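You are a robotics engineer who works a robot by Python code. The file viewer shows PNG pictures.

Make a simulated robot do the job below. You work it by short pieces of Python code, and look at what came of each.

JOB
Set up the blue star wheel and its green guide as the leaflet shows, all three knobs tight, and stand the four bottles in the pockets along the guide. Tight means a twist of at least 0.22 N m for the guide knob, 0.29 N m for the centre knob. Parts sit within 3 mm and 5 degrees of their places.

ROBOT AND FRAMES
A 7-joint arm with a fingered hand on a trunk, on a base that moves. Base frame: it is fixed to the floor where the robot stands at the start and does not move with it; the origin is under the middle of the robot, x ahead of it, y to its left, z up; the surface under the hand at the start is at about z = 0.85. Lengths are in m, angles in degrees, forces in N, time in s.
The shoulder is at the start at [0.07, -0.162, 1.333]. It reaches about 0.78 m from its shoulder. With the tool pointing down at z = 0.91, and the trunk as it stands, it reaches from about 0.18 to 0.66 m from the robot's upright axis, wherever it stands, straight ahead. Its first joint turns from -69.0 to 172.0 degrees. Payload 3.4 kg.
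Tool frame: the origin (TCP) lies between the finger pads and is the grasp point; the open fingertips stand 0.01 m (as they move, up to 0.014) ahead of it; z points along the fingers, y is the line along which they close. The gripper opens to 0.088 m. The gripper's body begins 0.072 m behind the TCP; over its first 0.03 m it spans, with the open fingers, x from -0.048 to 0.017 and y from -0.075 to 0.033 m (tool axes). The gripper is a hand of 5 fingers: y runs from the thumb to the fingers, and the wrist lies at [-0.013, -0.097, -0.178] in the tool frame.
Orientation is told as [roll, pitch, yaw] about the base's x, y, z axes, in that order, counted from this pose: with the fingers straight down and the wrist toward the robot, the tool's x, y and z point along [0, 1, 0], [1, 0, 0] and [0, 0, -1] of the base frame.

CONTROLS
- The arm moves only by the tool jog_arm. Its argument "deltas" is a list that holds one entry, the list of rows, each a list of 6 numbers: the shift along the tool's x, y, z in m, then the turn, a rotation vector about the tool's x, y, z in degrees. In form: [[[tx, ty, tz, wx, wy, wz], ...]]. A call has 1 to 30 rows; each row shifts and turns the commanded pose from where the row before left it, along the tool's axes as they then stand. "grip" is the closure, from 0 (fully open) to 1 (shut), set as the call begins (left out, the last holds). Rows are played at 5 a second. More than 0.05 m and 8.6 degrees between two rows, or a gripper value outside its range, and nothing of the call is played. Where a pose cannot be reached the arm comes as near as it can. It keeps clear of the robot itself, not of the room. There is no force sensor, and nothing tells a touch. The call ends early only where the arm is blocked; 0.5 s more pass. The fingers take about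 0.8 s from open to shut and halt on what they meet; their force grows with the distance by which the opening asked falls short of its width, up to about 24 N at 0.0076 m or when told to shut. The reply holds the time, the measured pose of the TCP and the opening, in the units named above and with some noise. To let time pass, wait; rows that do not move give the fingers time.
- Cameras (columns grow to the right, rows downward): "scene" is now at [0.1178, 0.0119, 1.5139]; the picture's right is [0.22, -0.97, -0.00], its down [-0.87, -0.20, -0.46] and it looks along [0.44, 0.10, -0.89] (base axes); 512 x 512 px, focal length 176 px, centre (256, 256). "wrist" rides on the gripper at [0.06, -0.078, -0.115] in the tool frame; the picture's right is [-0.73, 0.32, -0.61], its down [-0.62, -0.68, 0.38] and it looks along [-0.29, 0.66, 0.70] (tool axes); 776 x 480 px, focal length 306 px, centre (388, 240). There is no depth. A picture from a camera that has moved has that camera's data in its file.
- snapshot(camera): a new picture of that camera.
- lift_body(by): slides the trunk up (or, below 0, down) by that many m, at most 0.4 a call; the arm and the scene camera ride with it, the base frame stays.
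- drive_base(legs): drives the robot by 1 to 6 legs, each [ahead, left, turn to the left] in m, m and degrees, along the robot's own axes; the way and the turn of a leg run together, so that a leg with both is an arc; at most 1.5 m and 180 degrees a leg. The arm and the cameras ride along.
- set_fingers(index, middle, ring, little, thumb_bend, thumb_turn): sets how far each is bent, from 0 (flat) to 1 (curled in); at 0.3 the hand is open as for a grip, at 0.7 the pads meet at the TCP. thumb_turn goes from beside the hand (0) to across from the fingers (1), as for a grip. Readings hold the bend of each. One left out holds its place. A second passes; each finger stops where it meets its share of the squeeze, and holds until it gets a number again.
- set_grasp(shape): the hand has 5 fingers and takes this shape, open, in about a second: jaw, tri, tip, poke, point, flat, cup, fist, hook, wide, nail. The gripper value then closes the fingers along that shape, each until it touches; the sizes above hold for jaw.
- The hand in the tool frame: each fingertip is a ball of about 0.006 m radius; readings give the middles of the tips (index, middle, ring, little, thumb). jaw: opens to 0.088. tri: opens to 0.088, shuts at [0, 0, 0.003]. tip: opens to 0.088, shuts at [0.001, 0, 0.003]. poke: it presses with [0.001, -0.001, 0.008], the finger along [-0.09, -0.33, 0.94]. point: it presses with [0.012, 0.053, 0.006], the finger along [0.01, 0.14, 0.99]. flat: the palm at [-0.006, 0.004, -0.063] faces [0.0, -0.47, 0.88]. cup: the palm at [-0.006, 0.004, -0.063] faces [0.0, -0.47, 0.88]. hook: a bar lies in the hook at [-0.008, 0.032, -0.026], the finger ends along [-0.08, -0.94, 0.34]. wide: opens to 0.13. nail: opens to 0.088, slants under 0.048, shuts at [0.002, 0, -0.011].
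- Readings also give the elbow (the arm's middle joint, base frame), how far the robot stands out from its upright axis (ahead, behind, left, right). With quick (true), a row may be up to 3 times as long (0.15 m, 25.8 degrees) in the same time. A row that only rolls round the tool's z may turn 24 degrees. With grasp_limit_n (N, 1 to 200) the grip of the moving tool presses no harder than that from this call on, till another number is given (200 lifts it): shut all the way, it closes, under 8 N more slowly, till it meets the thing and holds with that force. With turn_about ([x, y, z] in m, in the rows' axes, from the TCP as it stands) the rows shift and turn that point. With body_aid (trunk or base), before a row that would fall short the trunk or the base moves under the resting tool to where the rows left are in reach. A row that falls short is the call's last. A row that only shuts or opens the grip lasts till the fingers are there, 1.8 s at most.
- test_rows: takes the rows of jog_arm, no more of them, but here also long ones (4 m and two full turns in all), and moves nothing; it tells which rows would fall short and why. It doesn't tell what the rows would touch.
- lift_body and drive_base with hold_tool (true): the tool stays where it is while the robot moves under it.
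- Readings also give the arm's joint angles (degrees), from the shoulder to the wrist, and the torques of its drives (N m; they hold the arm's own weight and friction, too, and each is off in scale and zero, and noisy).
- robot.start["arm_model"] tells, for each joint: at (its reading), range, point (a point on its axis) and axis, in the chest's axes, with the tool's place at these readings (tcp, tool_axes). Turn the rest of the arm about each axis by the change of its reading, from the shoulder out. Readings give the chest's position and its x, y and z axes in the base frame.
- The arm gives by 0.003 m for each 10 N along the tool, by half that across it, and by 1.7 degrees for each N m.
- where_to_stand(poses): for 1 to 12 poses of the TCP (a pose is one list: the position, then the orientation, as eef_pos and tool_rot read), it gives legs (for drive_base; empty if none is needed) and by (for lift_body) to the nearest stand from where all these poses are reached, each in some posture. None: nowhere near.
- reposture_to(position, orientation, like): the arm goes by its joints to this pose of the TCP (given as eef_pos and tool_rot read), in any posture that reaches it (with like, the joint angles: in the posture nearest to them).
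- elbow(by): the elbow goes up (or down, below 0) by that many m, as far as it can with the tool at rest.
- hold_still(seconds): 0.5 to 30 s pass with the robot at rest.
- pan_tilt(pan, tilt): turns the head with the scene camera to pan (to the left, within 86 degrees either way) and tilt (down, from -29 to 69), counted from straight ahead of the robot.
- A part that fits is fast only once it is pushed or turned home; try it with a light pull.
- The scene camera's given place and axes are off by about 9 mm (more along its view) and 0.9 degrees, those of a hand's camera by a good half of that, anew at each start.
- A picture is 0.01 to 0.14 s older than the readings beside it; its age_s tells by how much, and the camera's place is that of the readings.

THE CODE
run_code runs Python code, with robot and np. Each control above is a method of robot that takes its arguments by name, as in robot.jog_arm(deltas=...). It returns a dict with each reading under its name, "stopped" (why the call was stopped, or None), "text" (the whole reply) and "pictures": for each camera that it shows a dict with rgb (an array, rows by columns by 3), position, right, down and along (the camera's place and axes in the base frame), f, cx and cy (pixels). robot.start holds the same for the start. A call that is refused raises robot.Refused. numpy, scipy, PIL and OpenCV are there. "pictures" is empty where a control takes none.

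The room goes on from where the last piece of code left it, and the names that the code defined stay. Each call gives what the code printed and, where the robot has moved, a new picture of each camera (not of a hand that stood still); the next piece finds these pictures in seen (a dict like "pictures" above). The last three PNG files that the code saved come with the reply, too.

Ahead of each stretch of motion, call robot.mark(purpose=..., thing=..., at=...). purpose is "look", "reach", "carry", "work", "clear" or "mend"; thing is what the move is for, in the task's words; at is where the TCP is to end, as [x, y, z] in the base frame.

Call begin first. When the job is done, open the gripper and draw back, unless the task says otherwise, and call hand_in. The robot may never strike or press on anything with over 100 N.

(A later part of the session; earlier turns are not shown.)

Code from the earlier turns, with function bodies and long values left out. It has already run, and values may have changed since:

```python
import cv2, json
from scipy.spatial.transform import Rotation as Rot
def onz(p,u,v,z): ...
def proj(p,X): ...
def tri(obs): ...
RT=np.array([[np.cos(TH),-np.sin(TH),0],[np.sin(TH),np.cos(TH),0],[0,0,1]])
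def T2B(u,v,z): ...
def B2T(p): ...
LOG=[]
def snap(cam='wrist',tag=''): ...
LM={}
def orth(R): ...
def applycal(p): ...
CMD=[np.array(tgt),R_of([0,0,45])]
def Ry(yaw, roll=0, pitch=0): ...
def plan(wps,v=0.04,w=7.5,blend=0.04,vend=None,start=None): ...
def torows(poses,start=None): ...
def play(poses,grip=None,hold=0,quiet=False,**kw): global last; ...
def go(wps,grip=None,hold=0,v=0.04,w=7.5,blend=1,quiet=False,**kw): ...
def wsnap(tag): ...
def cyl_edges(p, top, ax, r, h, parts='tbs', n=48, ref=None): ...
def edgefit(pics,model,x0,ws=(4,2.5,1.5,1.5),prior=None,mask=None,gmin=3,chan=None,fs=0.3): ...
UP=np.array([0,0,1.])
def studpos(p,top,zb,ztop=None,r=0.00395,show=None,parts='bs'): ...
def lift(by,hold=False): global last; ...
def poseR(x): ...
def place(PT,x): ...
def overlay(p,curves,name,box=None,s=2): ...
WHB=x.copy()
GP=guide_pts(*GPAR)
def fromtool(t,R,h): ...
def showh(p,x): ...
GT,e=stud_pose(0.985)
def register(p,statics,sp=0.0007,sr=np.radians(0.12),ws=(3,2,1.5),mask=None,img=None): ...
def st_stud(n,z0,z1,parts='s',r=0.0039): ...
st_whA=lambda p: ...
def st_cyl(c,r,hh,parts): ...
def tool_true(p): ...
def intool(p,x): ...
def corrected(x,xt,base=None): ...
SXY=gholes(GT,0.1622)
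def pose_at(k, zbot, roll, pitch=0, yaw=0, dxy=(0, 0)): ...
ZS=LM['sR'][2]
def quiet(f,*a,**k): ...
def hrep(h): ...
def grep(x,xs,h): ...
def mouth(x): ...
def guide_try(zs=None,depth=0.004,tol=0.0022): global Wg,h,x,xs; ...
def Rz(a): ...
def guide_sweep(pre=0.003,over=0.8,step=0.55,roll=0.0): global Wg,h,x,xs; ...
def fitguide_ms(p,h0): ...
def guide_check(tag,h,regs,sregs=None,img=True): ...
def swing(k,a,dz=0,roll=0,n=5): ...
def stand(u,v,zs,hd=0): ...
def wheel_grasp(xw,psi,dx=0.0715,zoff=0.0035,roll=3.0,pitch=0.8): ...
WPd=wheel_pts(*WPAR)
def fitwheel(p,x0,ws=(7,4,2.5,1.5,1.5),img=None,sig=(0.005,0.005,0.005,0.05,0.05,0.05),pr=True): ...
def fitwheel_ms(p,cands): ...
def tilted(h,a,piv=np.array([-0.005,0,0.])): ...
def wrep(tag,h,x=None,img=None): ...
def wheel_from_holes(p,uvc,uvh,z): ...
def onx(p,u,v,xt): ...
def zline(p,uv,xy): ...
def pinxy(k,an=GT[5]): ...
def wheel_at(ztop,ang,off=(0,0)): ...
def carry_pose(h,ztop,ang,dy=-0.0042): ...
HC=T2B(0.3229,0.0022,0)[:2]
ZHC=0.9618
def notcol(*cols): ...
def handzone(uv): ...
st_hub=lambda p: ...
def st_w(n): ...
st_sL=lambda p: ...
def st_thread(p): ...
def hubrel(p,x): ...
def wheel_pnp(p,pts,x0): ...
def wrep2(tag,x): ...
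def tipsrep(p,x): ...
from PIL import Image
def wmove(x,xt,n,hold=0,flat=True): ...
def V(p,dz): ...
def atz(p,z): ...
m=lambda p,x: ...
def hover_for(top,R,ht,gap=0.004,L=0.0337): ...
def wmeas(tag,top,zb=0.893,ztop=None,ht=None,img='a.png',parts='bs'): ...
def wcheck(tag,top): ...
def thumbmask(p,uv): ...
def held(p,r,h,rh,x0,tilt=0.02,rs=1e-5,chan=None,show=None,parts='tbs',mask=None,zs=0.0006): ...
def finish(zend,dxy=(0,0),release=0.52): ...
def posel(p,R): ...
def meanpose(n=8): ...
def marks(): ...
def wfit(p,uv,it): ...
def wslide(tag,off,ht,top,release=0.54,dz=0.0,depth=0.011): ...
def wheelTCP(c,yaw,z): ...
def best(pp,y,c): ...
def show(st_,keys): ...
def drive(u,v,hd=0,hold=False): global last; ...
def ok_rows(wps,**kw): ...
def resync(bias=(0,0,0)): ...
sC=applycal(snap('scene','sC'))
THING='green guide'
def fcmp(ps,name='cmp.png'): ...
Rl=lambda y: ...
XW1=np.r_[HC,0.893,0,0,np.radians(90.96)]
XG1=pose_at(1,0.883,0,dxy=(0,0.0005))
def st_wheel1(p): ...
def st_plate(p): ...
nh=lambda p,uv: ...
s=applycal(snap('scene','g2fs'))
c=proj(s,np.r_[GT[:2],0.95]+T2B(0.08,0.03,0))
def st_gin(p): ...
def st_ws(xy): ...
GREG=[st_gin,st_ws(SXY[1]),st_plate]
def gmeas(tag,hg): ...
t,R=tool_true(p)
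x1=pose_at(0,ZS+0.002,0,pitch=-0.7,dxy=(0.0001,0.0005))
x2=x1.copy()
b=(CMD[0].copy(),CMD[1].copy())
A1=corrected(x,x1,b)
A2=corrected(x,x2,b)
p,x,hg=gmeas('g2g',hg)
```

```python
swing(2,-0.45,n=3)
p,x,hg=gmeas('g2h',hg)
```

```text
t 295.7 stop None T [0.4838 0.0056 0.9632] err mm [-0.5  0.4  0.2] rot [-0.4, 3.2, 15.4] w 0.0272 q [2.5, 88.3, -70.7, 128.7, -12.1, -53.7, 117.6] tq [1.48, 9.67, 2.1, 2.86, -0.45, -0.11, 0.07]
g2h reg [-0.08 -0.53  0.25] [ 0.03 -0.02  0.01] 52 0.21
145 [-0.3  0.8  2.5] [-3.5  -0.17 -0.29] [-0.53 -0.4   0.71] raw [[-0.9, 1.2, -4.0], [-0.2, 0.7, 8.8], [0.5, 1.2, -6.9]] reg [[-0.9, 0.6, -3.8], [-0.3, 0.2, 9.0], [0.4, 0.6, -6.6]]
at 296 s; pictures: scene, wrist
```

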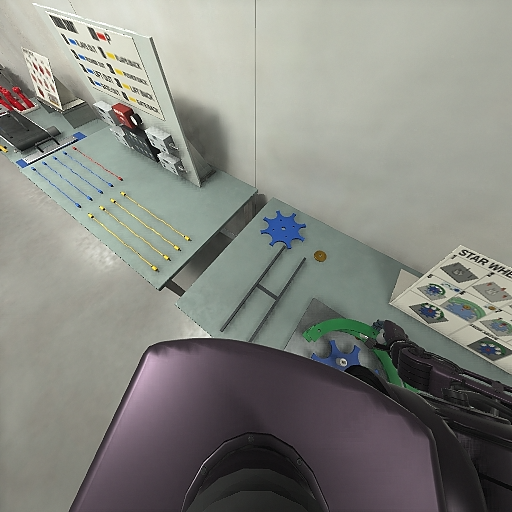

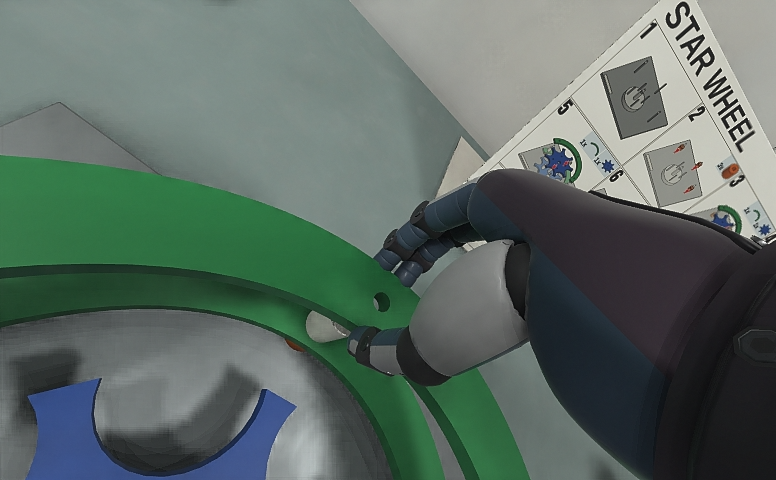

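```python
xt=pose_at(1,0.9272,-0.1,pitch=-0.2,yaw=-0.1,dxy=(-0.0001,0.0004));A=corrected(x,xt);print(B2T(A[0]-CMD[0])*1e3)
go([A],v=0.006)
p,x,hg=gmeas('g2i',hg);print(x[2])
```

```text
[  0.19945119   0.10451533 -22.87470986]
t 297.1 stop None T [0.4829 0.0055 0.941 ] err mm [-1.7  0.2  0.9] rot [0.1, 3.3, 15.4] w 0.0271 q [1.9, 84.7, -71.0, 124.2, -13.9, -52.2, 118.2] tq [1.38, 9.03, 2.24, 2.42, -0.4, -0.06, 0.06]
g2i reg [-0.18 -0.59  0.28] [ 0.    0.   -0.02] 42 0.14
140 [-0.   0.9  2.6] [-3.46  0.01 -0.55] [ 0.08 -0.17  0.93] raw [[-0.5, 1.0, -27.5], [-0.4, 0.9, -13.4], [-0.4, 1.0, -27.1]] reg [[-0.7, 0.4, -27.2], [-0.6, 0.3, -13.1], [-0.5, 0.4, -26.8]]
0.9374207556713939
at 297 s; pictures: scene, wrist
```

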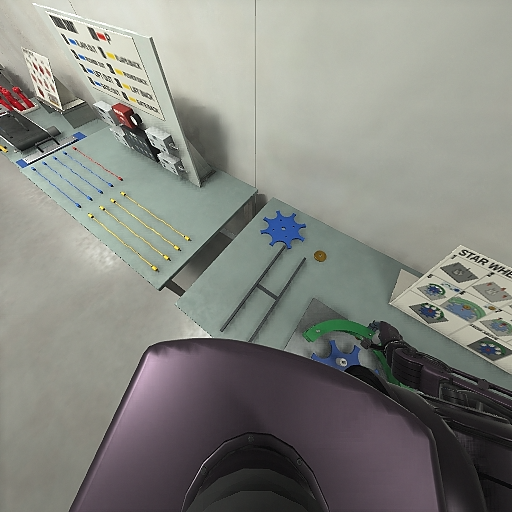

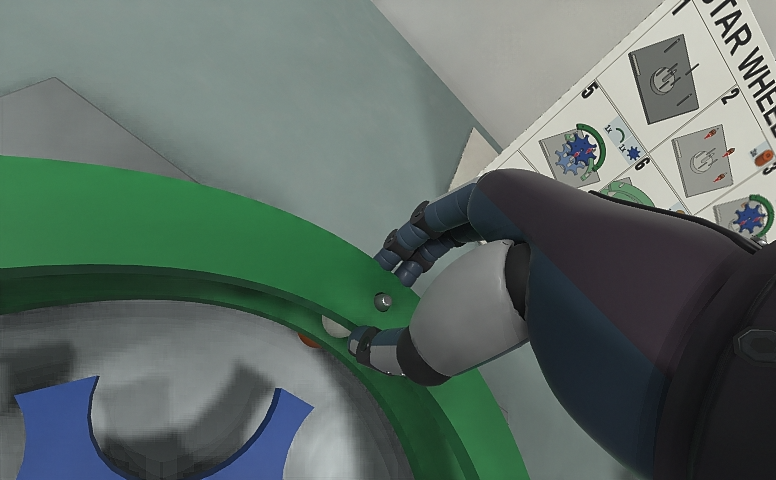

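```python
pa=[q for q in LOG if q['tag']=='w3a'][0];pb=[q for q in LOG if q['tag']=='w3g'][0];pc=[q for q in LOG if q['tag']=='w2g'][0]
XB=WHB.copy();XB[2]=0.8597;XB[3:5]=0
for q in(pa,pb,pc):
    xx,n=fitwheel(q,XB,sig=(0.005,0.005,0.001,0.002,0.002,0.05))
overlay(pa,[proj(pa,place(WPd,XB)[0])],'a.png',(270,0,430,150),6)
Image.fromarray(pb['rgb']).resize((1164,720)).save('b.png');Image.fromarray(pc['rgb']).resize((1164,720)).save('c.png')
```

```text
wheel [0.7326 0.4913 0.8597] [-0.01 -0.05  1.94] 198 189 0.1 sd [0.18 0.62 0.34] [0.06 0.06 0.07]
wheel [0.734  0.4925 0.8592] [-0.1  -0.13  1.91] 38 35 0.18 sd [0.18 0.37 0.35] [0.16 0.17 0.1 ]
wheel [0.7334 0.4922 0.8595] [-0.01  0.05  1.98] 58 46 0.17 sd [0.06 0.11 0.25] [0.1  0.13 0.04]
at 297 s; pictures: a.png, b.png, c.png
```

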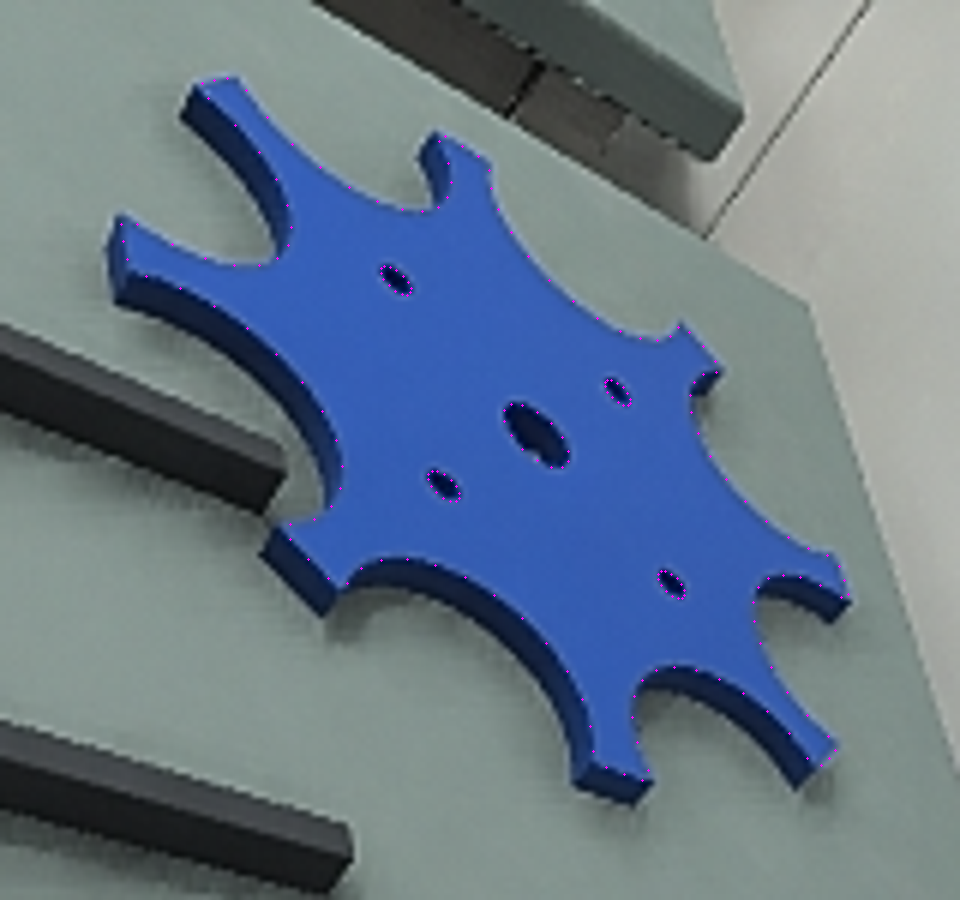

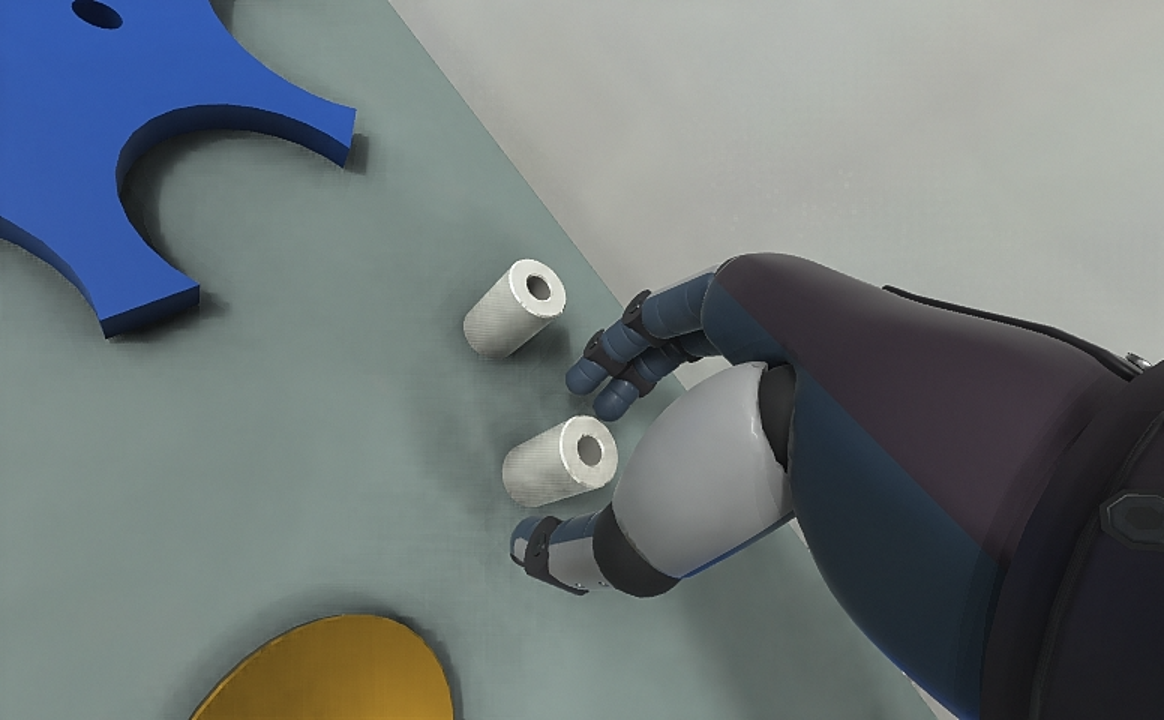

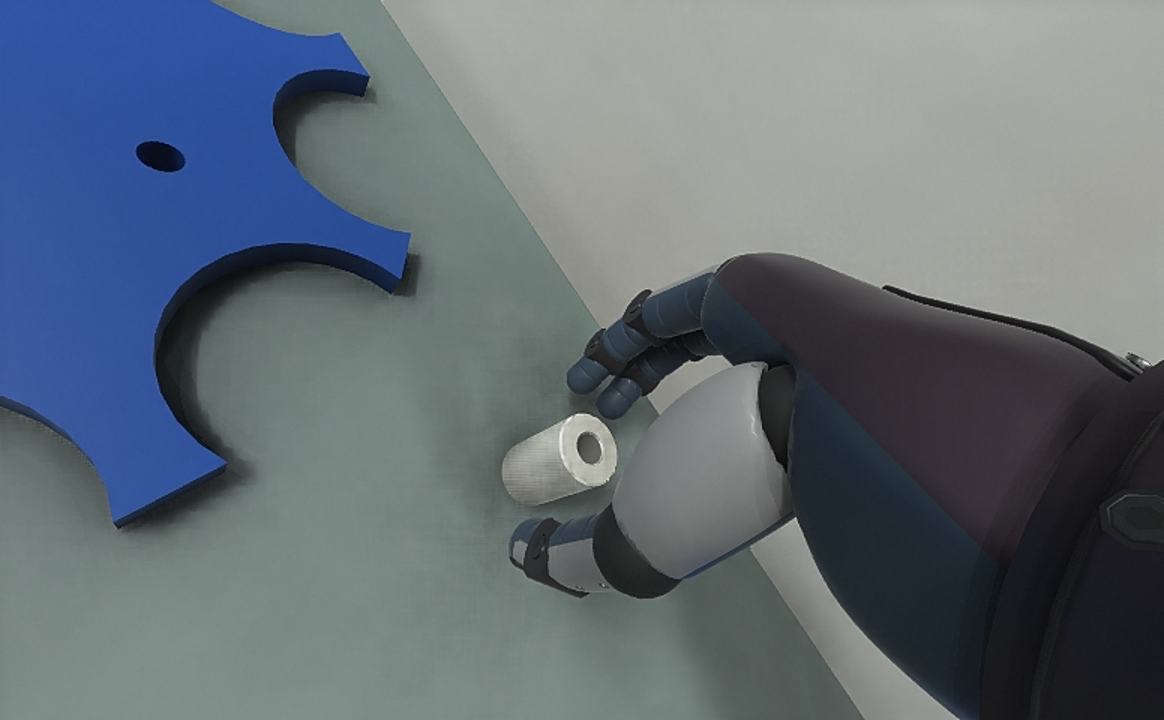

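```python
for z in(0.8497,0.86,0.87,0.88,0.89): print(z,B2T(onz(pa,313.7,85.7,z)).round(4),B2T(onz(pa,317.5,79,z)).round(4))
I=[]
for q,nm in((sC,'a.png'),(s,'b.png')):
    c=proj(q,T2B(0.64,0.425,0.865));b=(int(c[0]-25),int(c[1]-35),int(c[0]+35),int(c[1]+25));print(b);overlay(q,[proj(q,place(WPd,XB)[0])],nm,b,14)
```

```text
0.8497 [0.6496 0.4286 0.8497] [0.6575 0.4459 0.8497]
0.86 [0.6432 0.4148 0.86  ] [0.6509 0.4315 0.86  ]
0.87 [0.637  0.4013 0.87  ] [0.6444 0.4174 0.87  ]
0.88 [0.6309 0.3879 0.88  ] [0.638  0.4034 0.88  ]
0.89 [0.6247 0.3745 0.89  ] [0.6315 0.3894 0.89  ]
(263, 199, 323, 259)
(259, 212, 319, 272)
at 297 s; pictures: a.png, b.png
```

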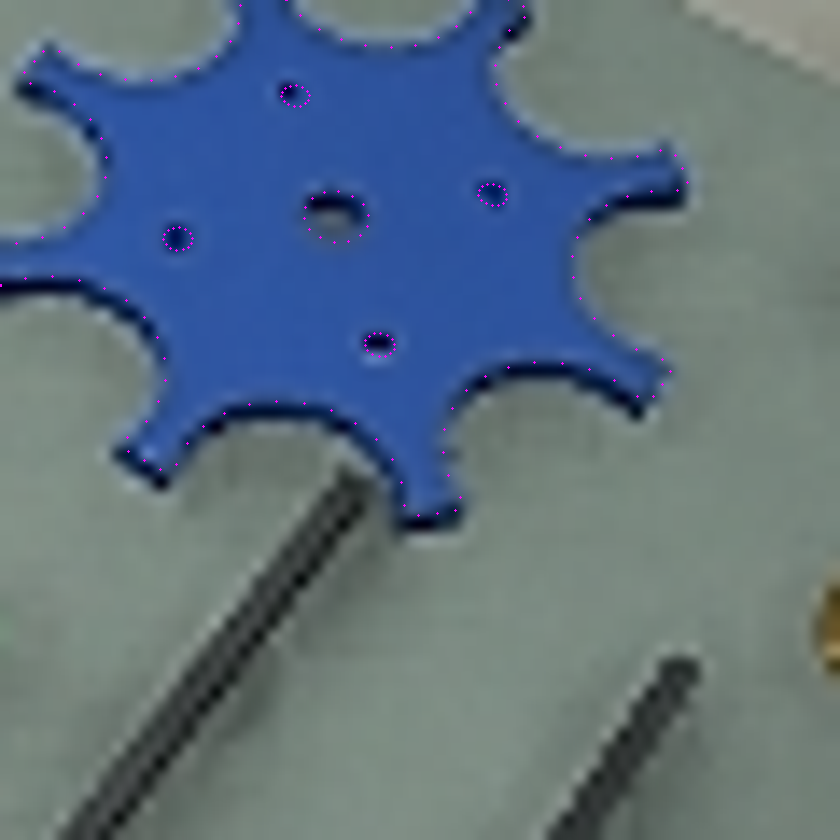

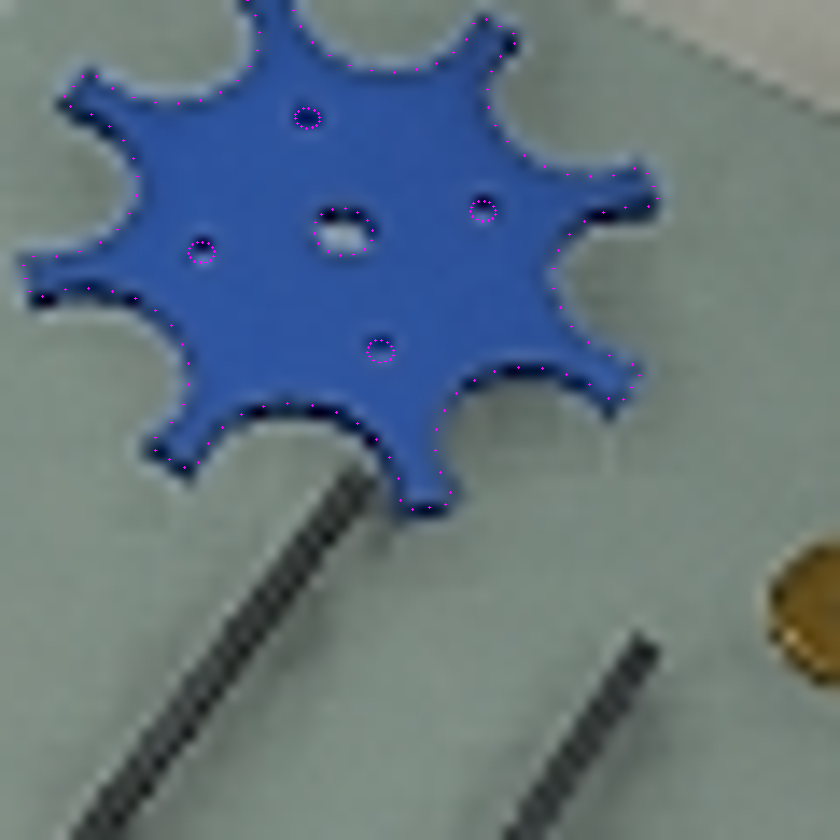

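```python
X,e=tri([(pa,317.5,79),(sC,289.6,233.8),(s,285.8,246.4)]);print(B2T(X),e)
XB=np.r_[T2B(0.7331,0.4918,0.8597),0,0,np.radians(1.95)]
print((poseR(XB[3:]).T@(X-XB[:3])*1e3).round(1))
xa0=None
for j,q in enumerate(LOG):
    if q['cam']=='wrist' and q['tag'] in('w46','w47','w48','w49','w50','w51','w52','w53','w54') or (q['tag']=='wg' and q['grip_width']>0.05):
        t,R=tool_true(q);best_=None
        for dy in(0.043,0.039):
          for dz in(0,0.01,0.02):
            a_=np.arctan2(*B2T(R[:,1])[1::-1]);
            for k in(0,1):
                x0=np.r_[t+R@[0,dy,dz],0,0,a_-np.radians(22.5)+k*np.pi/4]
                xx,n=fitwheel(q,x0,pr=False)
                if best_ is None or n>best_[0]:best_=(n,xx)
        hh=intool(q,best_[1]);print(j,q['tag'],best_[0],B2T(t).round(4),q['tool_rot'],'in tool',(hh[0]*1e3).round(1),np.degrees(hh[1][:2,2]).round(1),np.degrees(best_[1][3:]).round(1),q['grip_width'],np.round(np.array(q['fingertips'])[[0,4]]*1e3,1).tolist())
```

```text
[0.6483504  0.42597423 0.86381462] [array([-0. ,  0.1]), array([ 0.1, -0.1]), array([-0.1,  0.1])]
[-86.9 -62.9   4.1]
77 w46 123 [0.6858 0.1275 0.8809] [0.0, 0.1, -11.9] in tool [-1.  45.  21.4] [ 0.2 -0.1] [-0.1  0.1 -4.6] 0.0737 [[-0.3, 43.1, 3.0], [-0.4, -44.3, 3.4]]
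78 w47 112 [0.6872 0.1261 0.8593] [0.0, 0.1, -11.9] in tool [ 0.  42.7  0.1] [ 0.2 -0.1] [-0.1  0.1 -4.7] 0.0701 [[0.4, 42.7, 2.7], [0.6, -41.6, 3.4]]
79 w48 114 [0.6879 0.1258 0.8597] [0.1, 0.0, -11.9] in tool [ 0.1 42.7  0.4] [0.2 0.1] [-0.1  0.1 -4.5] 0.0585 [[0.4, 34.9, 2.4], [-1.0, -34.7, 1.8]]
80 w49 103 [0.6875 0.1255 0.8739] [0.1, 0.3, -11.8] in tool [ 0.4 42.5  1.1] [0.6 0.9] [ 0.1  1.3 -4.1] 0.058 [[0.4, 34.9, 2.4], [-1.0, -34.7, 1.8]]
81 wg 108 [0.6876 0.1254 0.8739] [0.1, 0.2, -11.8] in tool [ 0.4 42.5  1.1] [0.4 0.9] [ 0.2  1.2 -4.2] 0.058 [[0.4, 34.9, 2.4], [-1.0, -34.7, 1.8]]
82 wg 111 [0.6876 0.1254 0.8739] [0.1, 0.2, -11.8] in tool [-0.4 42.3  1.3] [0.1 1. ] [ 0.6  1.1 -5.3] 0.0578 [[0.2, 33.2, 3.7], [0.5, -36.7, 2.3]]
83 wg 102 [0.6879 0.1259 0.9987] [0.1, 0.3, -11.8] in tool [-0.4 42.4  1.3] [0.9 1.1] [-0.1  1.5 -4.8] 0.0579 [[-0.3, 35.1, 3.4], [0.0, -36.5, 2.6]]
84 w50 110 [ 0.3124 -0.0436  0.9852] [0.6, -1.1, 94.2] in tool [ 0.2 42.   2.7] [1.  2.1] [ -1.2  -0.1 101.5] 0.0562 [[0.5, 33.8, 3.3], [0.0, -36.5, 2.6]]
86 w51 110 [ 0.3157 -0.0432  0.9648] [0.6, -1.1, 94.2] in tool [-0.1 42.6  2.8] [0.3 2.1] [ -0.9   0.5 101.3] 0.0574 [[0.3, 35.2, 3.1], [1.2, -35.9, 3.2]]
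87 w52 107 [ 0.3145 -0.0438  0.9583] [0.6, -1.1, 94.2] in tool [-0.4 42.4  3. ] [1.1 2.1] [ -1.1  -0.3 101.3] 0.0588 [[0.5, 33.3, 3.5], [-0.3, -34.3, 3.1]]
88 w53 109 [ 0.3131 -0.0441  0.9542] [0.7, -1.0, 94.0] in tool [ 0.5 42.3  3. ] [1.  2.1] [ -1.   -0.1 101.7] 0.0588 [[1.2, 34.6, 3.8], [-0.3, -34.3, 3.1]]
89 w54 112 [ 0.314  -0.0461  0.9831] [0.7, -1.2, 94.1] in tool [ 0.3 42.6 32.3] [0.7 1.2] [ -0.   -0.  101.6] 0.0633 [[0.6, 37.8, 4.1], [0.3, -38.4, 2.2]]
at 297 s; pictures: none, as the robot has not moved
```

```python
R=Ry(69.45);gW=XB[:3]-R@np.array([0,0.043,0]);print(B2T(gW))
robot.mark(purpose='clear',thing=THING,at=list(V(CMD[0],0.04)))
play([],grip=0.45,hold=0,quiet=True) if False else None
a=CMD[0].copy();hv=V(gW,0.112)
wps=[(V(a,0.035),None,0.018),(atz(0.8*a+0.2*hv,0.995),Ry(18)),(hv,R)]
if ok_rows(wps):
    play([tuple(CMD)],grip=0.45,hold=1,quiet=True)
    THING='blue star wheel';robot.mark(purpose='reach',thing=THING,at=list(gW))
    go(wps,v=0.045)
    last=robot.set_grasp(shape='tip')
    lift(-0.09)
    p=wsnap('B1');x,n=fitwheel(p,XB,img='a.png');h=intool(p,x);print((h[0]*1e3).round(1),np.degrees(h[1][:2,2]).round(2),last['fingertips'])
```

```text
[0.71800594 0.45153625 0.8597    ]
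t 302.6 stop None T [0.7176 0.4533 0.9704] err mm [-0.4  1.8 -1.3] rot [0.0, -0.1, 84.2] w 0.049 q [60.7, 9.4, -73.3, 34.3, 84.7, -39.2, -33.8] tq [12.65, 0.18, 3.04, 2.2, 0.2, 0.42, -0.02]
t 305.2 stop None T [0.7173 0.4508 0.8819] err mm [-0.7 -0.7  0.2] rot [0.0, -0.1, 84.2] w 0.0819 q [60.9, 9.3, -74.0, 34.0, 85.5, -39.0, -34.1] tq [12.64, -0.48, 3.1, 1.96, 0.24, 0.53, -0.04]
[-0.78, 0.16] [0.0595, 0.2527, 1.2946] [0.688, 0.261, 0.261, 0.261]
wheel [0.7343 0.4923 0.8596] [ 0.02 -0.02  1.9 ] 130 120 0.1 sd [0.04 0.06 0.07] [0.04 0.05 0.03]
[-0.9 44.  22.1] [0.02 0.13] [[0.0002, 0.0489, 0.0022], [-0.0084, -0.0027, -0.0403], [-0.021, -0.0063, -0.0468], [-0.0297, -0.0068, -0.0521], [0.0006, -0.0497, 0.0013]]
at 306 s; pictures: scene, wrist, a.png
```

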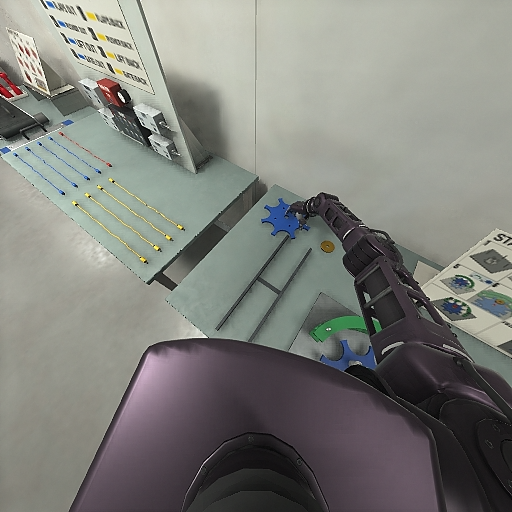

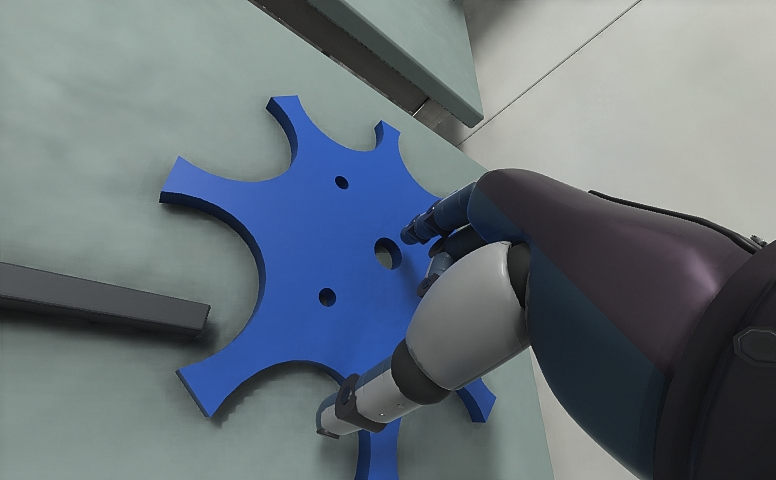

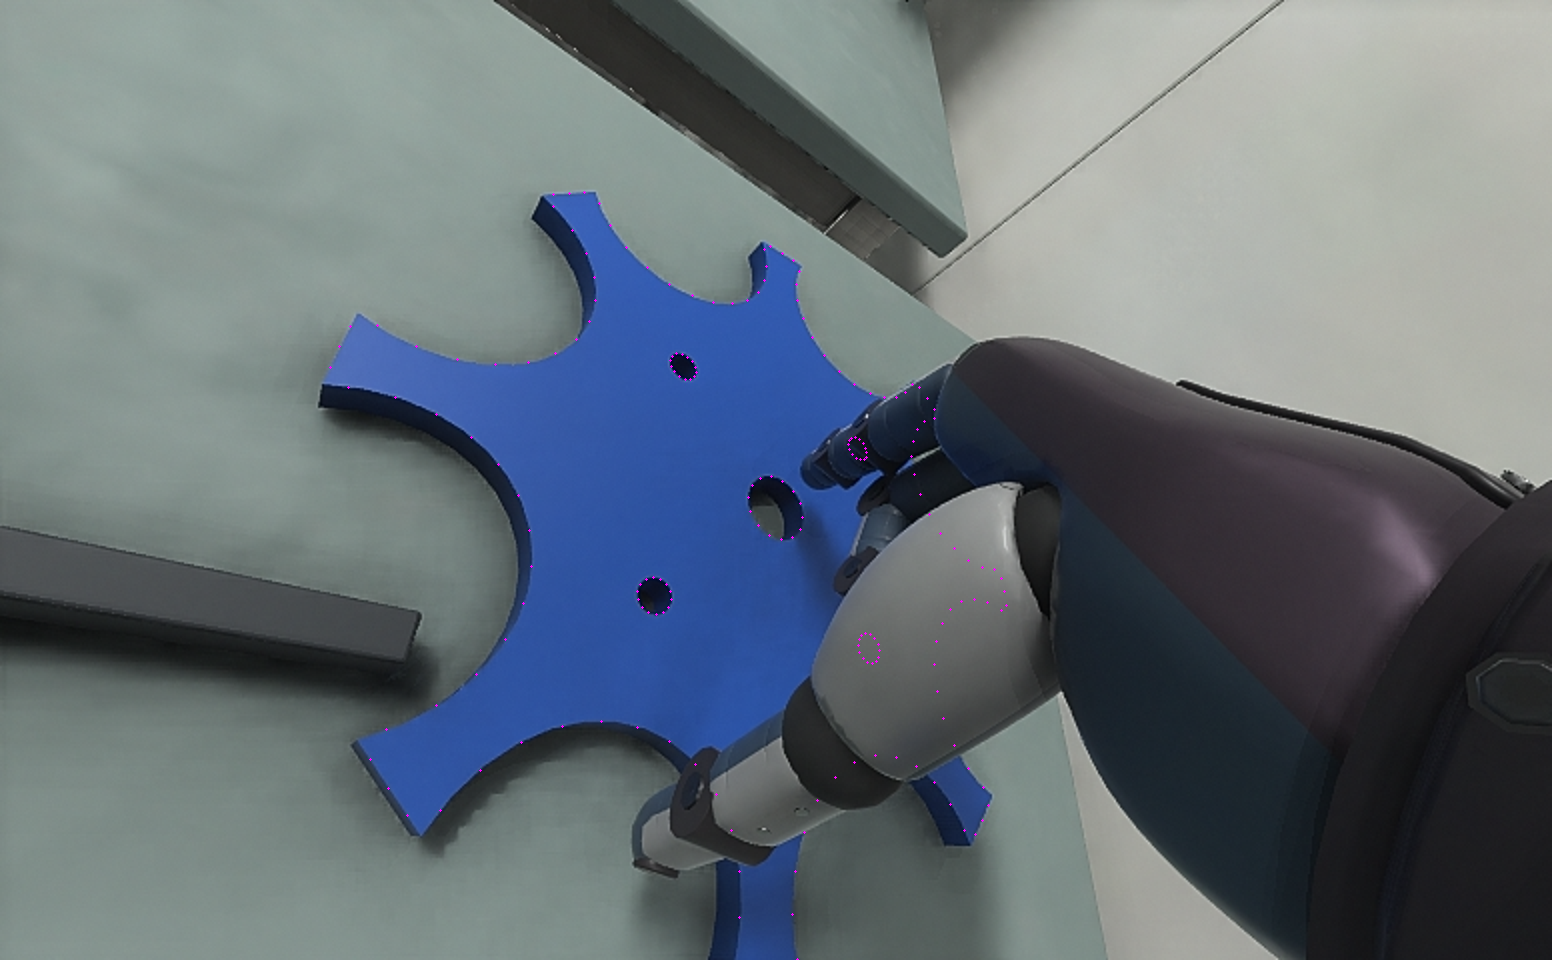

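```python
g=CMD[0]+CMD[1]@np.array([-0.0009,0.0013,0.0228])
go([(V(g,0.015),None,0.005),(g,None)],v=0.007,grip=0.19)
p=wsnap('B2');x,n=fitwheel(p,x);h=intool(p,x);print((h[0]*1e3).round(1),np.degrees(h[1][:2,2]).round(2),last['fingertips'])
xt,(tq,Rq)=carry_pose(h,0.9618+0.01+0.007,90.96,dy=-0.0044); print(B2T(tq),posel(tq,Rq),np.degrees(xt[5]),np.degrees(x[5]))
```

```text
t 309.4 stop None T [0.7164 0.4519 0.8576] err mm [-2.9 -0.5 -1.3] rot [0.0, -0.1, 84.2] w 0.0708 q [60.1, 1.9, -68.3, 17.6, 91.2, -38.3, -49.5] tq [12.58, -0.59, 1.46, 1.61, 0.07, 0.15, -0.01]
wheel [0.7336 0.492  0.8581] [-0.07  0.02  1.88] 127 114 0.11 sd [0.03 0.05 0.05] [0.03 0.04 0.03]
[-1.1 43.5 -0.4] [0.05 0.18] [[-0.0001, 0.0423, 0.0027], [-0.0084, -0.0027, -0.0403], [-0.021, -0.0063, -0.0468], [-0.0297, -0.0068, -0.0521], [-0.0001, -0.0423, 0.0031]]
[ 0.36699395 -0.01656039  0.9782752 ] [0.3587750773120346, 0.07898891659249926, 0.9782751966956597, 0.0490608295854593, -0.18153272959389183, 173.27143398574026] 90.96 1.8814408924358317
at 309 s; pictures: scene, wrist
```

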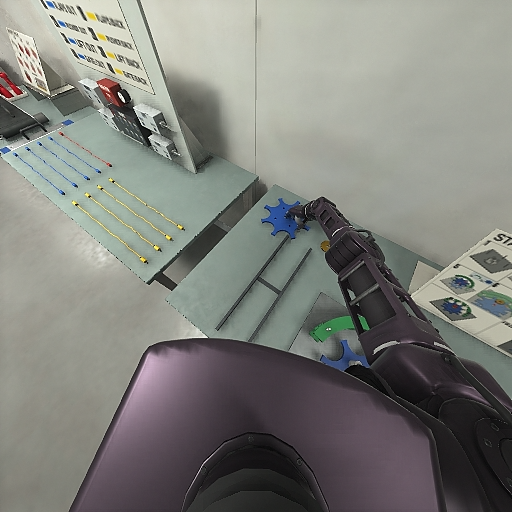

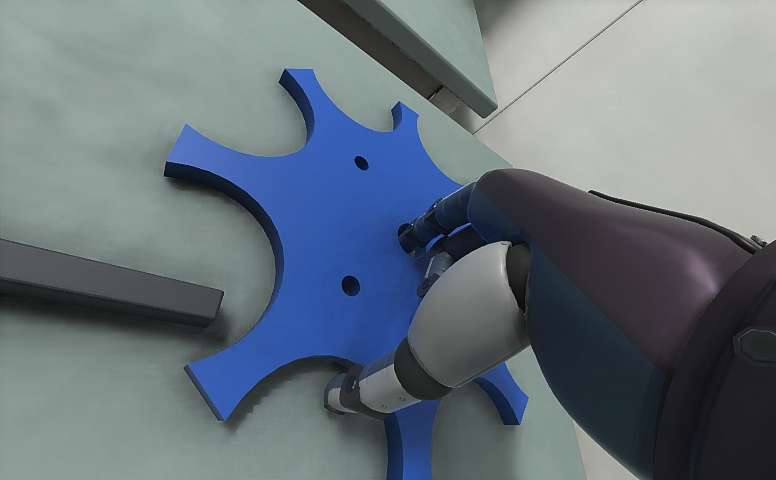

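```python
g=CMD[0]+CMD[1]@np.array([-0.0012,0.0005,0.0])
play([(g,CMD[1])],hold=0)
p=wsnap('B3');x,n=fitwheel(p,x);h=intool(p,x);print((h[0]*1e3).round(1),np.degrees(h[1][:2,2]).round(2),last['fingertips'])
hn=(np.array([0,0.0425,0.002]),h[1])
xt,(tq,Rq)=carry_pose(hn,0.9618+0.01+0.007,0.96,dy=-0.0044);print(B2T(tq),posel(tq,Rq))
def wpath(tq,Rq):
    a=CMD[0].copy()
    return [(V(a,0.006),None,0.005),(V(a,0.035),None,0.02),(atz(0.7*a+0.3*tq,0.985)+T2B(0.0,-0.01,0),Rq),(atz(0.3*a+0.7*tq,0.998)+T2B(0.02,-0.02,0),Rq),(atz(0.05*a+0.95*tq,0.992),Rq),(tq,Rq,0.018)]
print(ok_rows(wpath(tq,Rq)),len(plan(wpath(tq,Rq),v=0.046)))
print(robot.test_rows(deltas=[torows([(tq,Rq),(atz(tq,0.954),Rq),(atz(tq,0.964),Rq@Rot.from_euler('x',20,degrees=True).as_matrix())])])['text'])
```

```text
t 310.1 stop None T [0.719  0.4532 0.859 ] err mm [-1.6  0.7  0.1] rot [0.0, -0.1, 84.2] w 0.0717 q [60.4, 1.1, -67.6, 15.8, 91.7, -38.5, -51.1] tq [12.81, 0.11, 1.65, 2.38, 0.18, 0.38, 0.03]
wheel [0.7339 0.4933 0.8589] [0.01 0.01 1.85] 129 114 0.11 sd [0.03 0.05 0.05] [0.03 0.04 0.03]
[-0.3 43.3 -0.4] [0.   0.12] [[-0.0001, 0.0423, 0.0027], [-0.0084, -0.0027, -0.0403], [-0.021, -0.0063, -0.0468], [-0.0297, -0.0068, -0.0521], [-0.0005, -0.044, 0.0031]]
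[ 0.30552675 -0.04136792  0.98071095] [0.3058229869534786, 0.039117799577186266, 0.980710950181088, 0.0009614121947618785, -0.1200454350355238, 83.25970593784328]
True 20
every row is in reach
fingertips at the last pose, as now bent (base frame): [[0.309, 0.078, 0.947], [0.314, 0.049, 1.003], [0.326, 0.047, 1.011], [0.335, 0.047, 1.016], [0.299, -0.002, 0.976]]
at 310 s; pictures: scene, wrist
```

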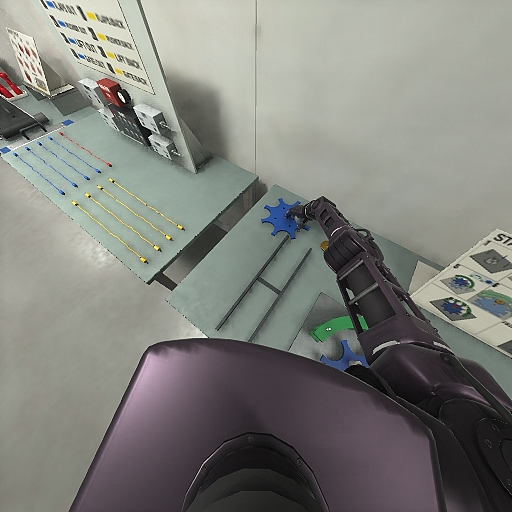

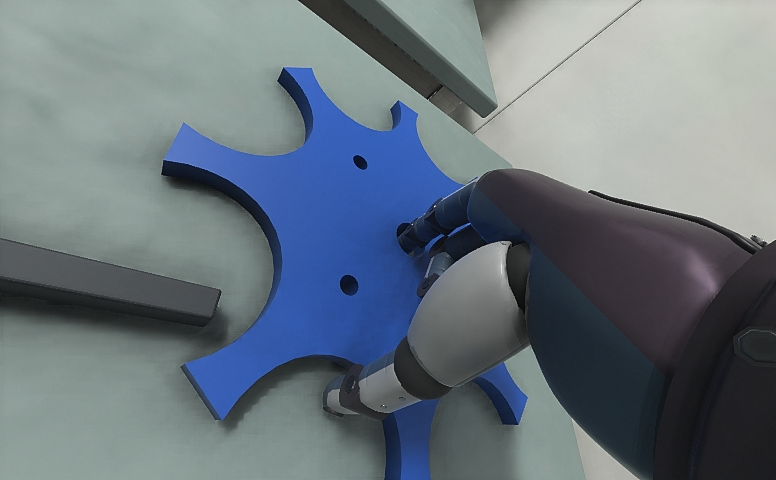

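```python
play([],grip=0.39,hold=3);print(last['fingertips'])
robot.mark(purpose='carry',thing=THING,at=list(tq))
a=CMD[0].copy()
go([(V(a,0.005),None,0.005),(V(a,0.03),None)],v=0.016)
p=wsnap('B4');x,n=fitwheel_ms(p,[fromtool(*tool_true(p),(h[0]+[0,0,dz],h[1])) for dz in(0.001,0.004)]);x,n=fitwheel(p,x,ws=(2,1.5));h=intool(p,x);print((h[0]*1e3).round(1),np.degrees(h[1][:2,2]).round(2),last['fingertips'])
```

```text
t 311.2 stop None T [0.7185 0.4526 0.8599] err mm [-2.1  0.1  1. ] rot [0.0, -0.2, 84.2] w 0.0587 q [60.4, 1.2, -67.6, 15.8, 91.8, -38.5, -51.1] tq [12.0, 0.23, 1.49, 2.04, 0.06, 0.3, -0.01]
[[0.0, 0.0342, 0.0034], [-0.0081, -0.003, -0.0423], [-0.0221, -0.0055, -0.0489], [-0.0305, -0.0079, -0.0543], [0.0, -0.0348, 0.0034]]
t 312.6 stop None T [0.7195 0.4524 0.8878] err mm [-1.1 -0.1 -1.1] rot [-0.1, 0.1, 84.1] w 0.0575 q [61.4, 9.4, -73.1, 34.5, 84.2, -40.1, -33.3] tq [14.23, 0.03, 3.62, 2.51, 0.38, 0.61, -0.01]
wheel [0.7357 0.4924 0.8866] [-1.06 -0.2   1.39] 129 109 0.19 sd [0.03 0.06 0.05] [0.04 0.05 0.03]
[-0.3 42.4  1.1] [0.47 0.82] [[0.0, 0.0342, 0.0034], [-0.0079, -0.0018, -0.0486], [-0.0206, -0.0049, -0.0555], [-0.0309, -0.0051, -0.0593], [-0.0001, -0.0359, 0.0033]]
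at 313 s; pictures: scene, wrist
```

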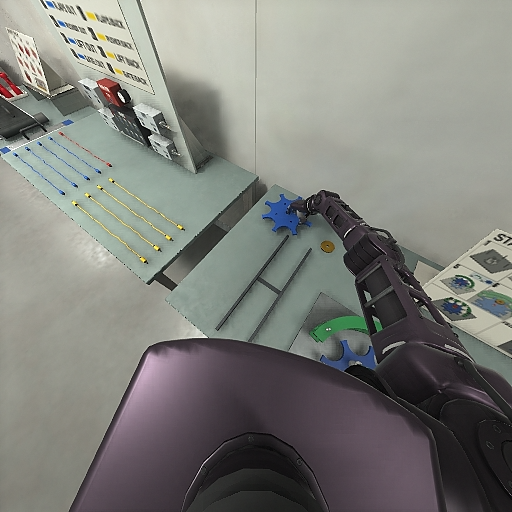

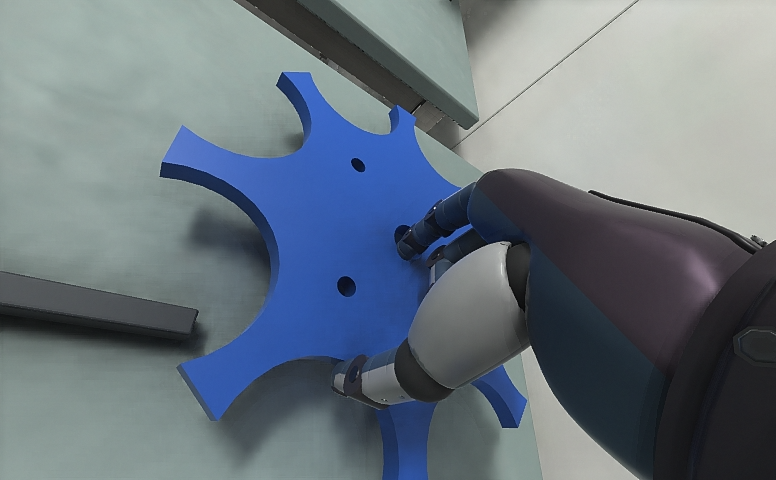

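```python
hn=(h[0]+[0,0,0.0012],Rot.from_euler('x',0.9,degrees=True).as_matrix()@h[1]);print(np.degrees(hn[1][:2,2]))
xt,(tq,Rq)=carry_pose(hn,0.9618+0.01+0.006,0.96,dy=-0.0044);a=CMD[0].copy()
wps=[(atz(0.72*a+0.28*tq,0.975)+T2B(0.0,-0.005,0),Rq),(atz(0.35*a+0.65*tq,0.998)+T2B(0.02,-0.02,0),Rq),(atz(0.05*a+0.95*tq,0.991),Rq),(tq,Rq,0.018)]
if ok_rows(wps):
    go(wps,v=0.046)
    p=wsnap('B5');x,n=fitwheel_ms(p,[fromtool(*tool_true(p),hn),fromtool(*tool_true(p),h)]);x,n=fitwheel(p,x,ws=(2,1.5),img='a.png');h=intool(p,x);print((h[0]*1e3).round(1),np.degrees(h[1][:2,2]).round(2),last['fingertips'],last['elbow'])
    print('centre-hub in tool axes',(tool_true(p)[1].T@(x[:3]-np.r_[HC,ZHC])*1e3).round(1))
```

```text
[0.47295115 1.72390939]
t 317.4 stop None T [ 0.3041 -0.0412  0.9794] err mm [-1.5  0.2  0.6] rot [0.6, -1.6, 83.8] w 0.0586 q [22.7, 121.1, -118.1, 132.7, 44.5, 27.9, -17.5] tq [-1.93, 8.26, 0.24, 1.55, -0.13, 0.81, 0.01]
wheel [ 0.3196 -0.0017  0.9782] [-0.01  0.03  1.63] 117 100 0.16 sd [0.03 0.05 0.05] [0.03 0.04 0.03]
[ 0.2 42.3  2.3] [0.49 1.57] [[0.0002, 0.0347, 0.0044], [-0.0079, -0.0018, -0.0486], [-0.021, -0.0039, -0.0547], [-0.0309, -0.0051, -0.0593], [-0.0001, -0.0359, 0.0033]] [0.3294, -0.0907, 1.4171]
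centre-hub in tool axes [  1.8  -4.4 -16.5]
at 317 s; pictures: scene, wrist, a.png
```

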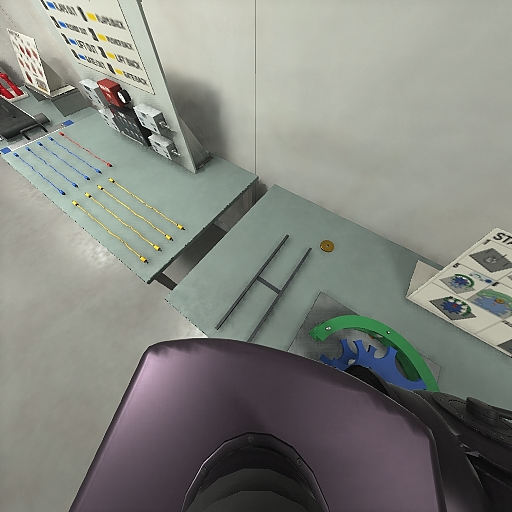

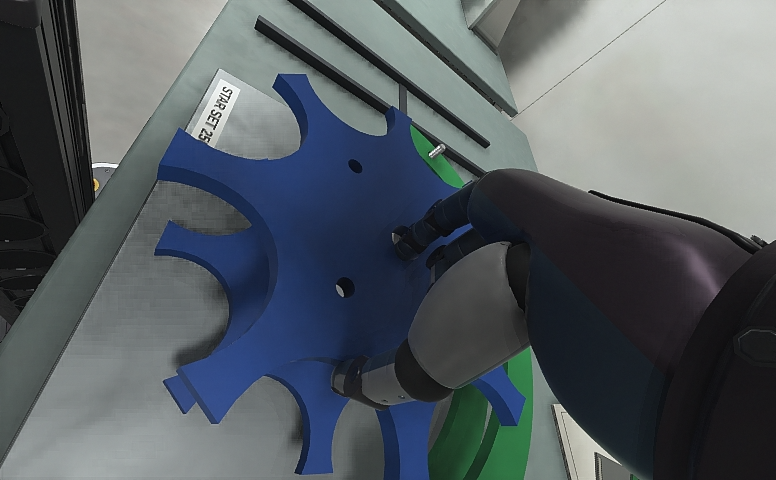

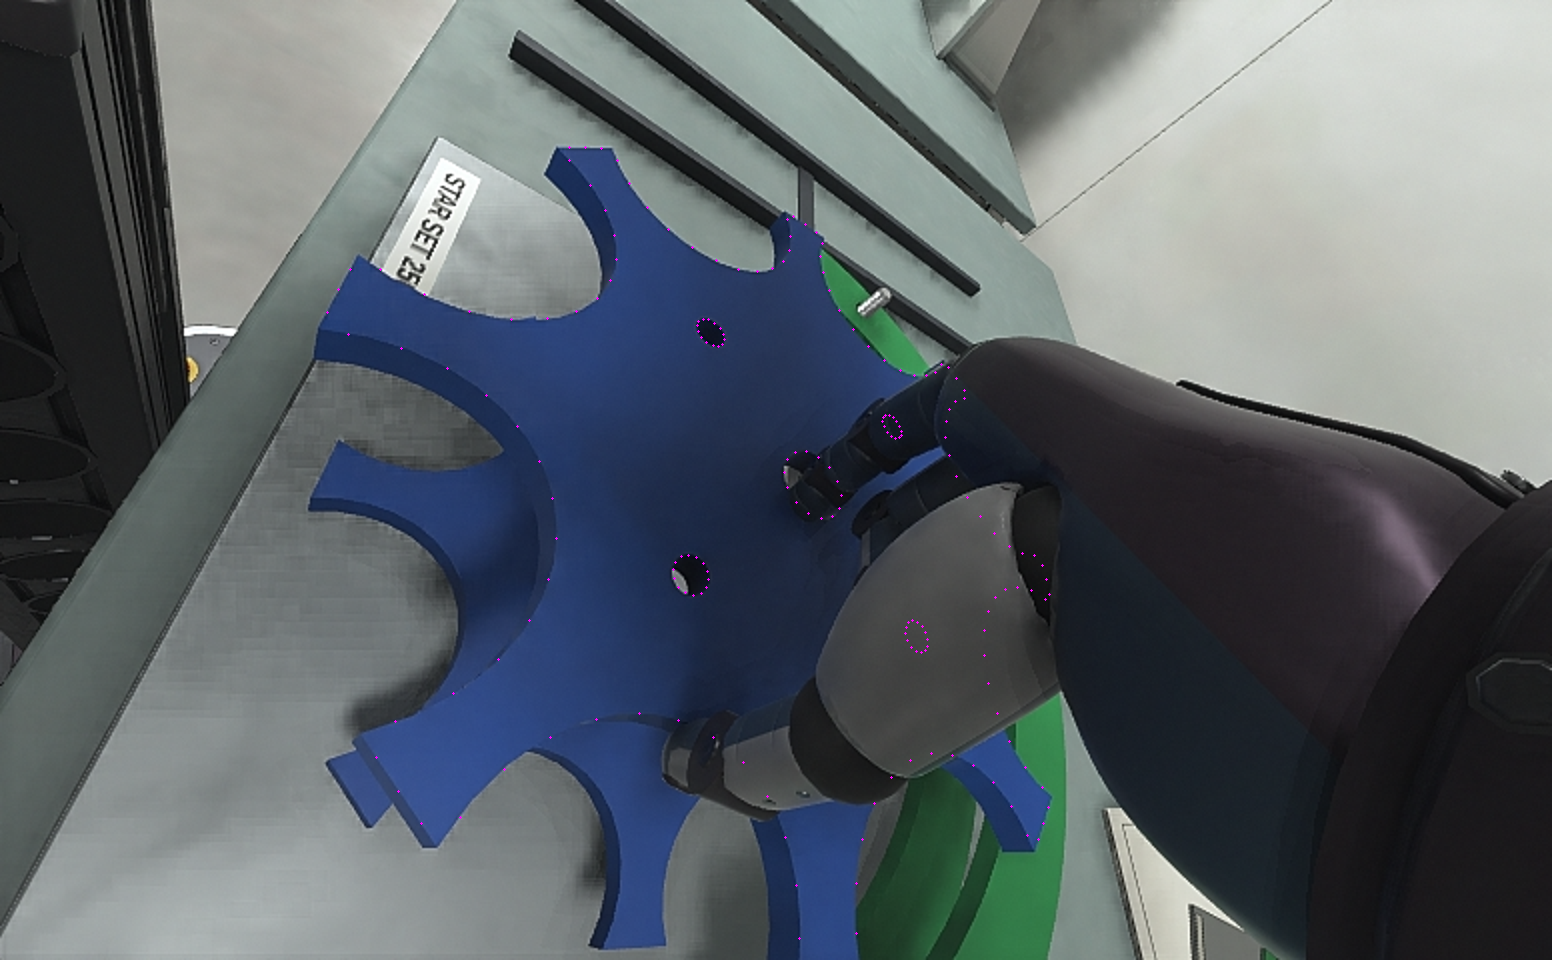

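```python
def wheel_outline(n=16):
    P=[]
    for k in range(8):
        a=np.radians(22.5+45*k);c=0.1096*np.array([np.cos(a),np.sin(a)])
        b=np.arccos((0.1096**2+0.0347**2-0.1153**2)/(2*0.1096*0.0347))
        for t_ in np.linspace(b,-b,n): P.append(c+0.0347*np.array([np.cos(a+np.pi+t_),np.sin(a+np.pi+t_)]))
    return np.array(P)
WO=wheel_outline()
def dense_wheel(n=30):
    P=[];T=[]
    b=np.arccos((0.1096**2+0.0347**2-0.1153**2)/(2*0.1096*0.0347))
    for k in range(8):
        a=np.radians(22.5+45*k);c=0.1096*np.array([np.cos(a),np.sin(a)])
        for t_ in np.linspace(b*0.95,-b*0.95,n): g_=a+np.pi+t_;P.append(np.r_[c+0.0347*np.array([np.cos(g_),np.sin(g_)]),0]);T.append([-np.sin(g_),np.cos(g_),0])
        for t_ in np.radians(np.linspace(-3.5,3.5,6)+45*k): P.append([0.1153*np.cos(t_),0.1153*np.sin(t_),0]);T.append([-np.sin(t_),np.cos(t_),0])
    return np.array(P),np.array(T)
WDn=dense_wheel()
def under_mask(p,x):
    M=np.zeros(p['rgb'].shape[:2],np.uint8)
    for dz in(0,-0.005,-0.01):
        uv=proj(p,np.c_[WO,np.full(len(WO),dz)]@poseR(x[3:6]).T+x[:3]);cv2.fillPoly(M,[np.round(uv).astype(np.int32)],1)
    M=cv2.dilate(M,np.ones((11,11),np.uint8))
    return lambda p,uv:(M[np.clip(uv[:,1].astype(int),0,479),np.clip(uv[:,0].astype(int),0,775)]==0)&~handzone(uv)
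def lowerfit(p,x,img=None):
    x0=XW1.copy();x0[5]=np.radians(0.96)
    xl,i=edgefit([p],lambda p,y:place(WDn,np.r_[y[0],y[1],0.893+y[3],0,0,y[2]]),np.r_[x0[:2],x0[5],0],ws=(3,2,1.5),mask=under_mask(p,x),prior=lambda y:np.r_[y[3]/0.0002])
    if img: overlay(p,[i['dat'][0][0][i['dat'][0][2]]],img)
    print('lower wheel - HC',(B2T(np.r_[xl[:2]-HC,xl[3]])*1e3).round(2),np.degrees(xl[2]).round(2),i['n'],i['med']);return xl
xl=lowerfit(p,x,'a.png')
s_=studpos(p,np.r_[SXY[2,:2],ZS],0.937,0.951);print(B2T(s_-SXY[2])*1e3)
```

```text
lower wheel - HC [-0.01 -0.49  0.42] 0.66 79 0.12
B5 stud [0.3895 0.151  0.937 ] 59 0.2
[  1.05334694   0.89427784 -11.89198481]
at 317 s; pictures: a.png
```

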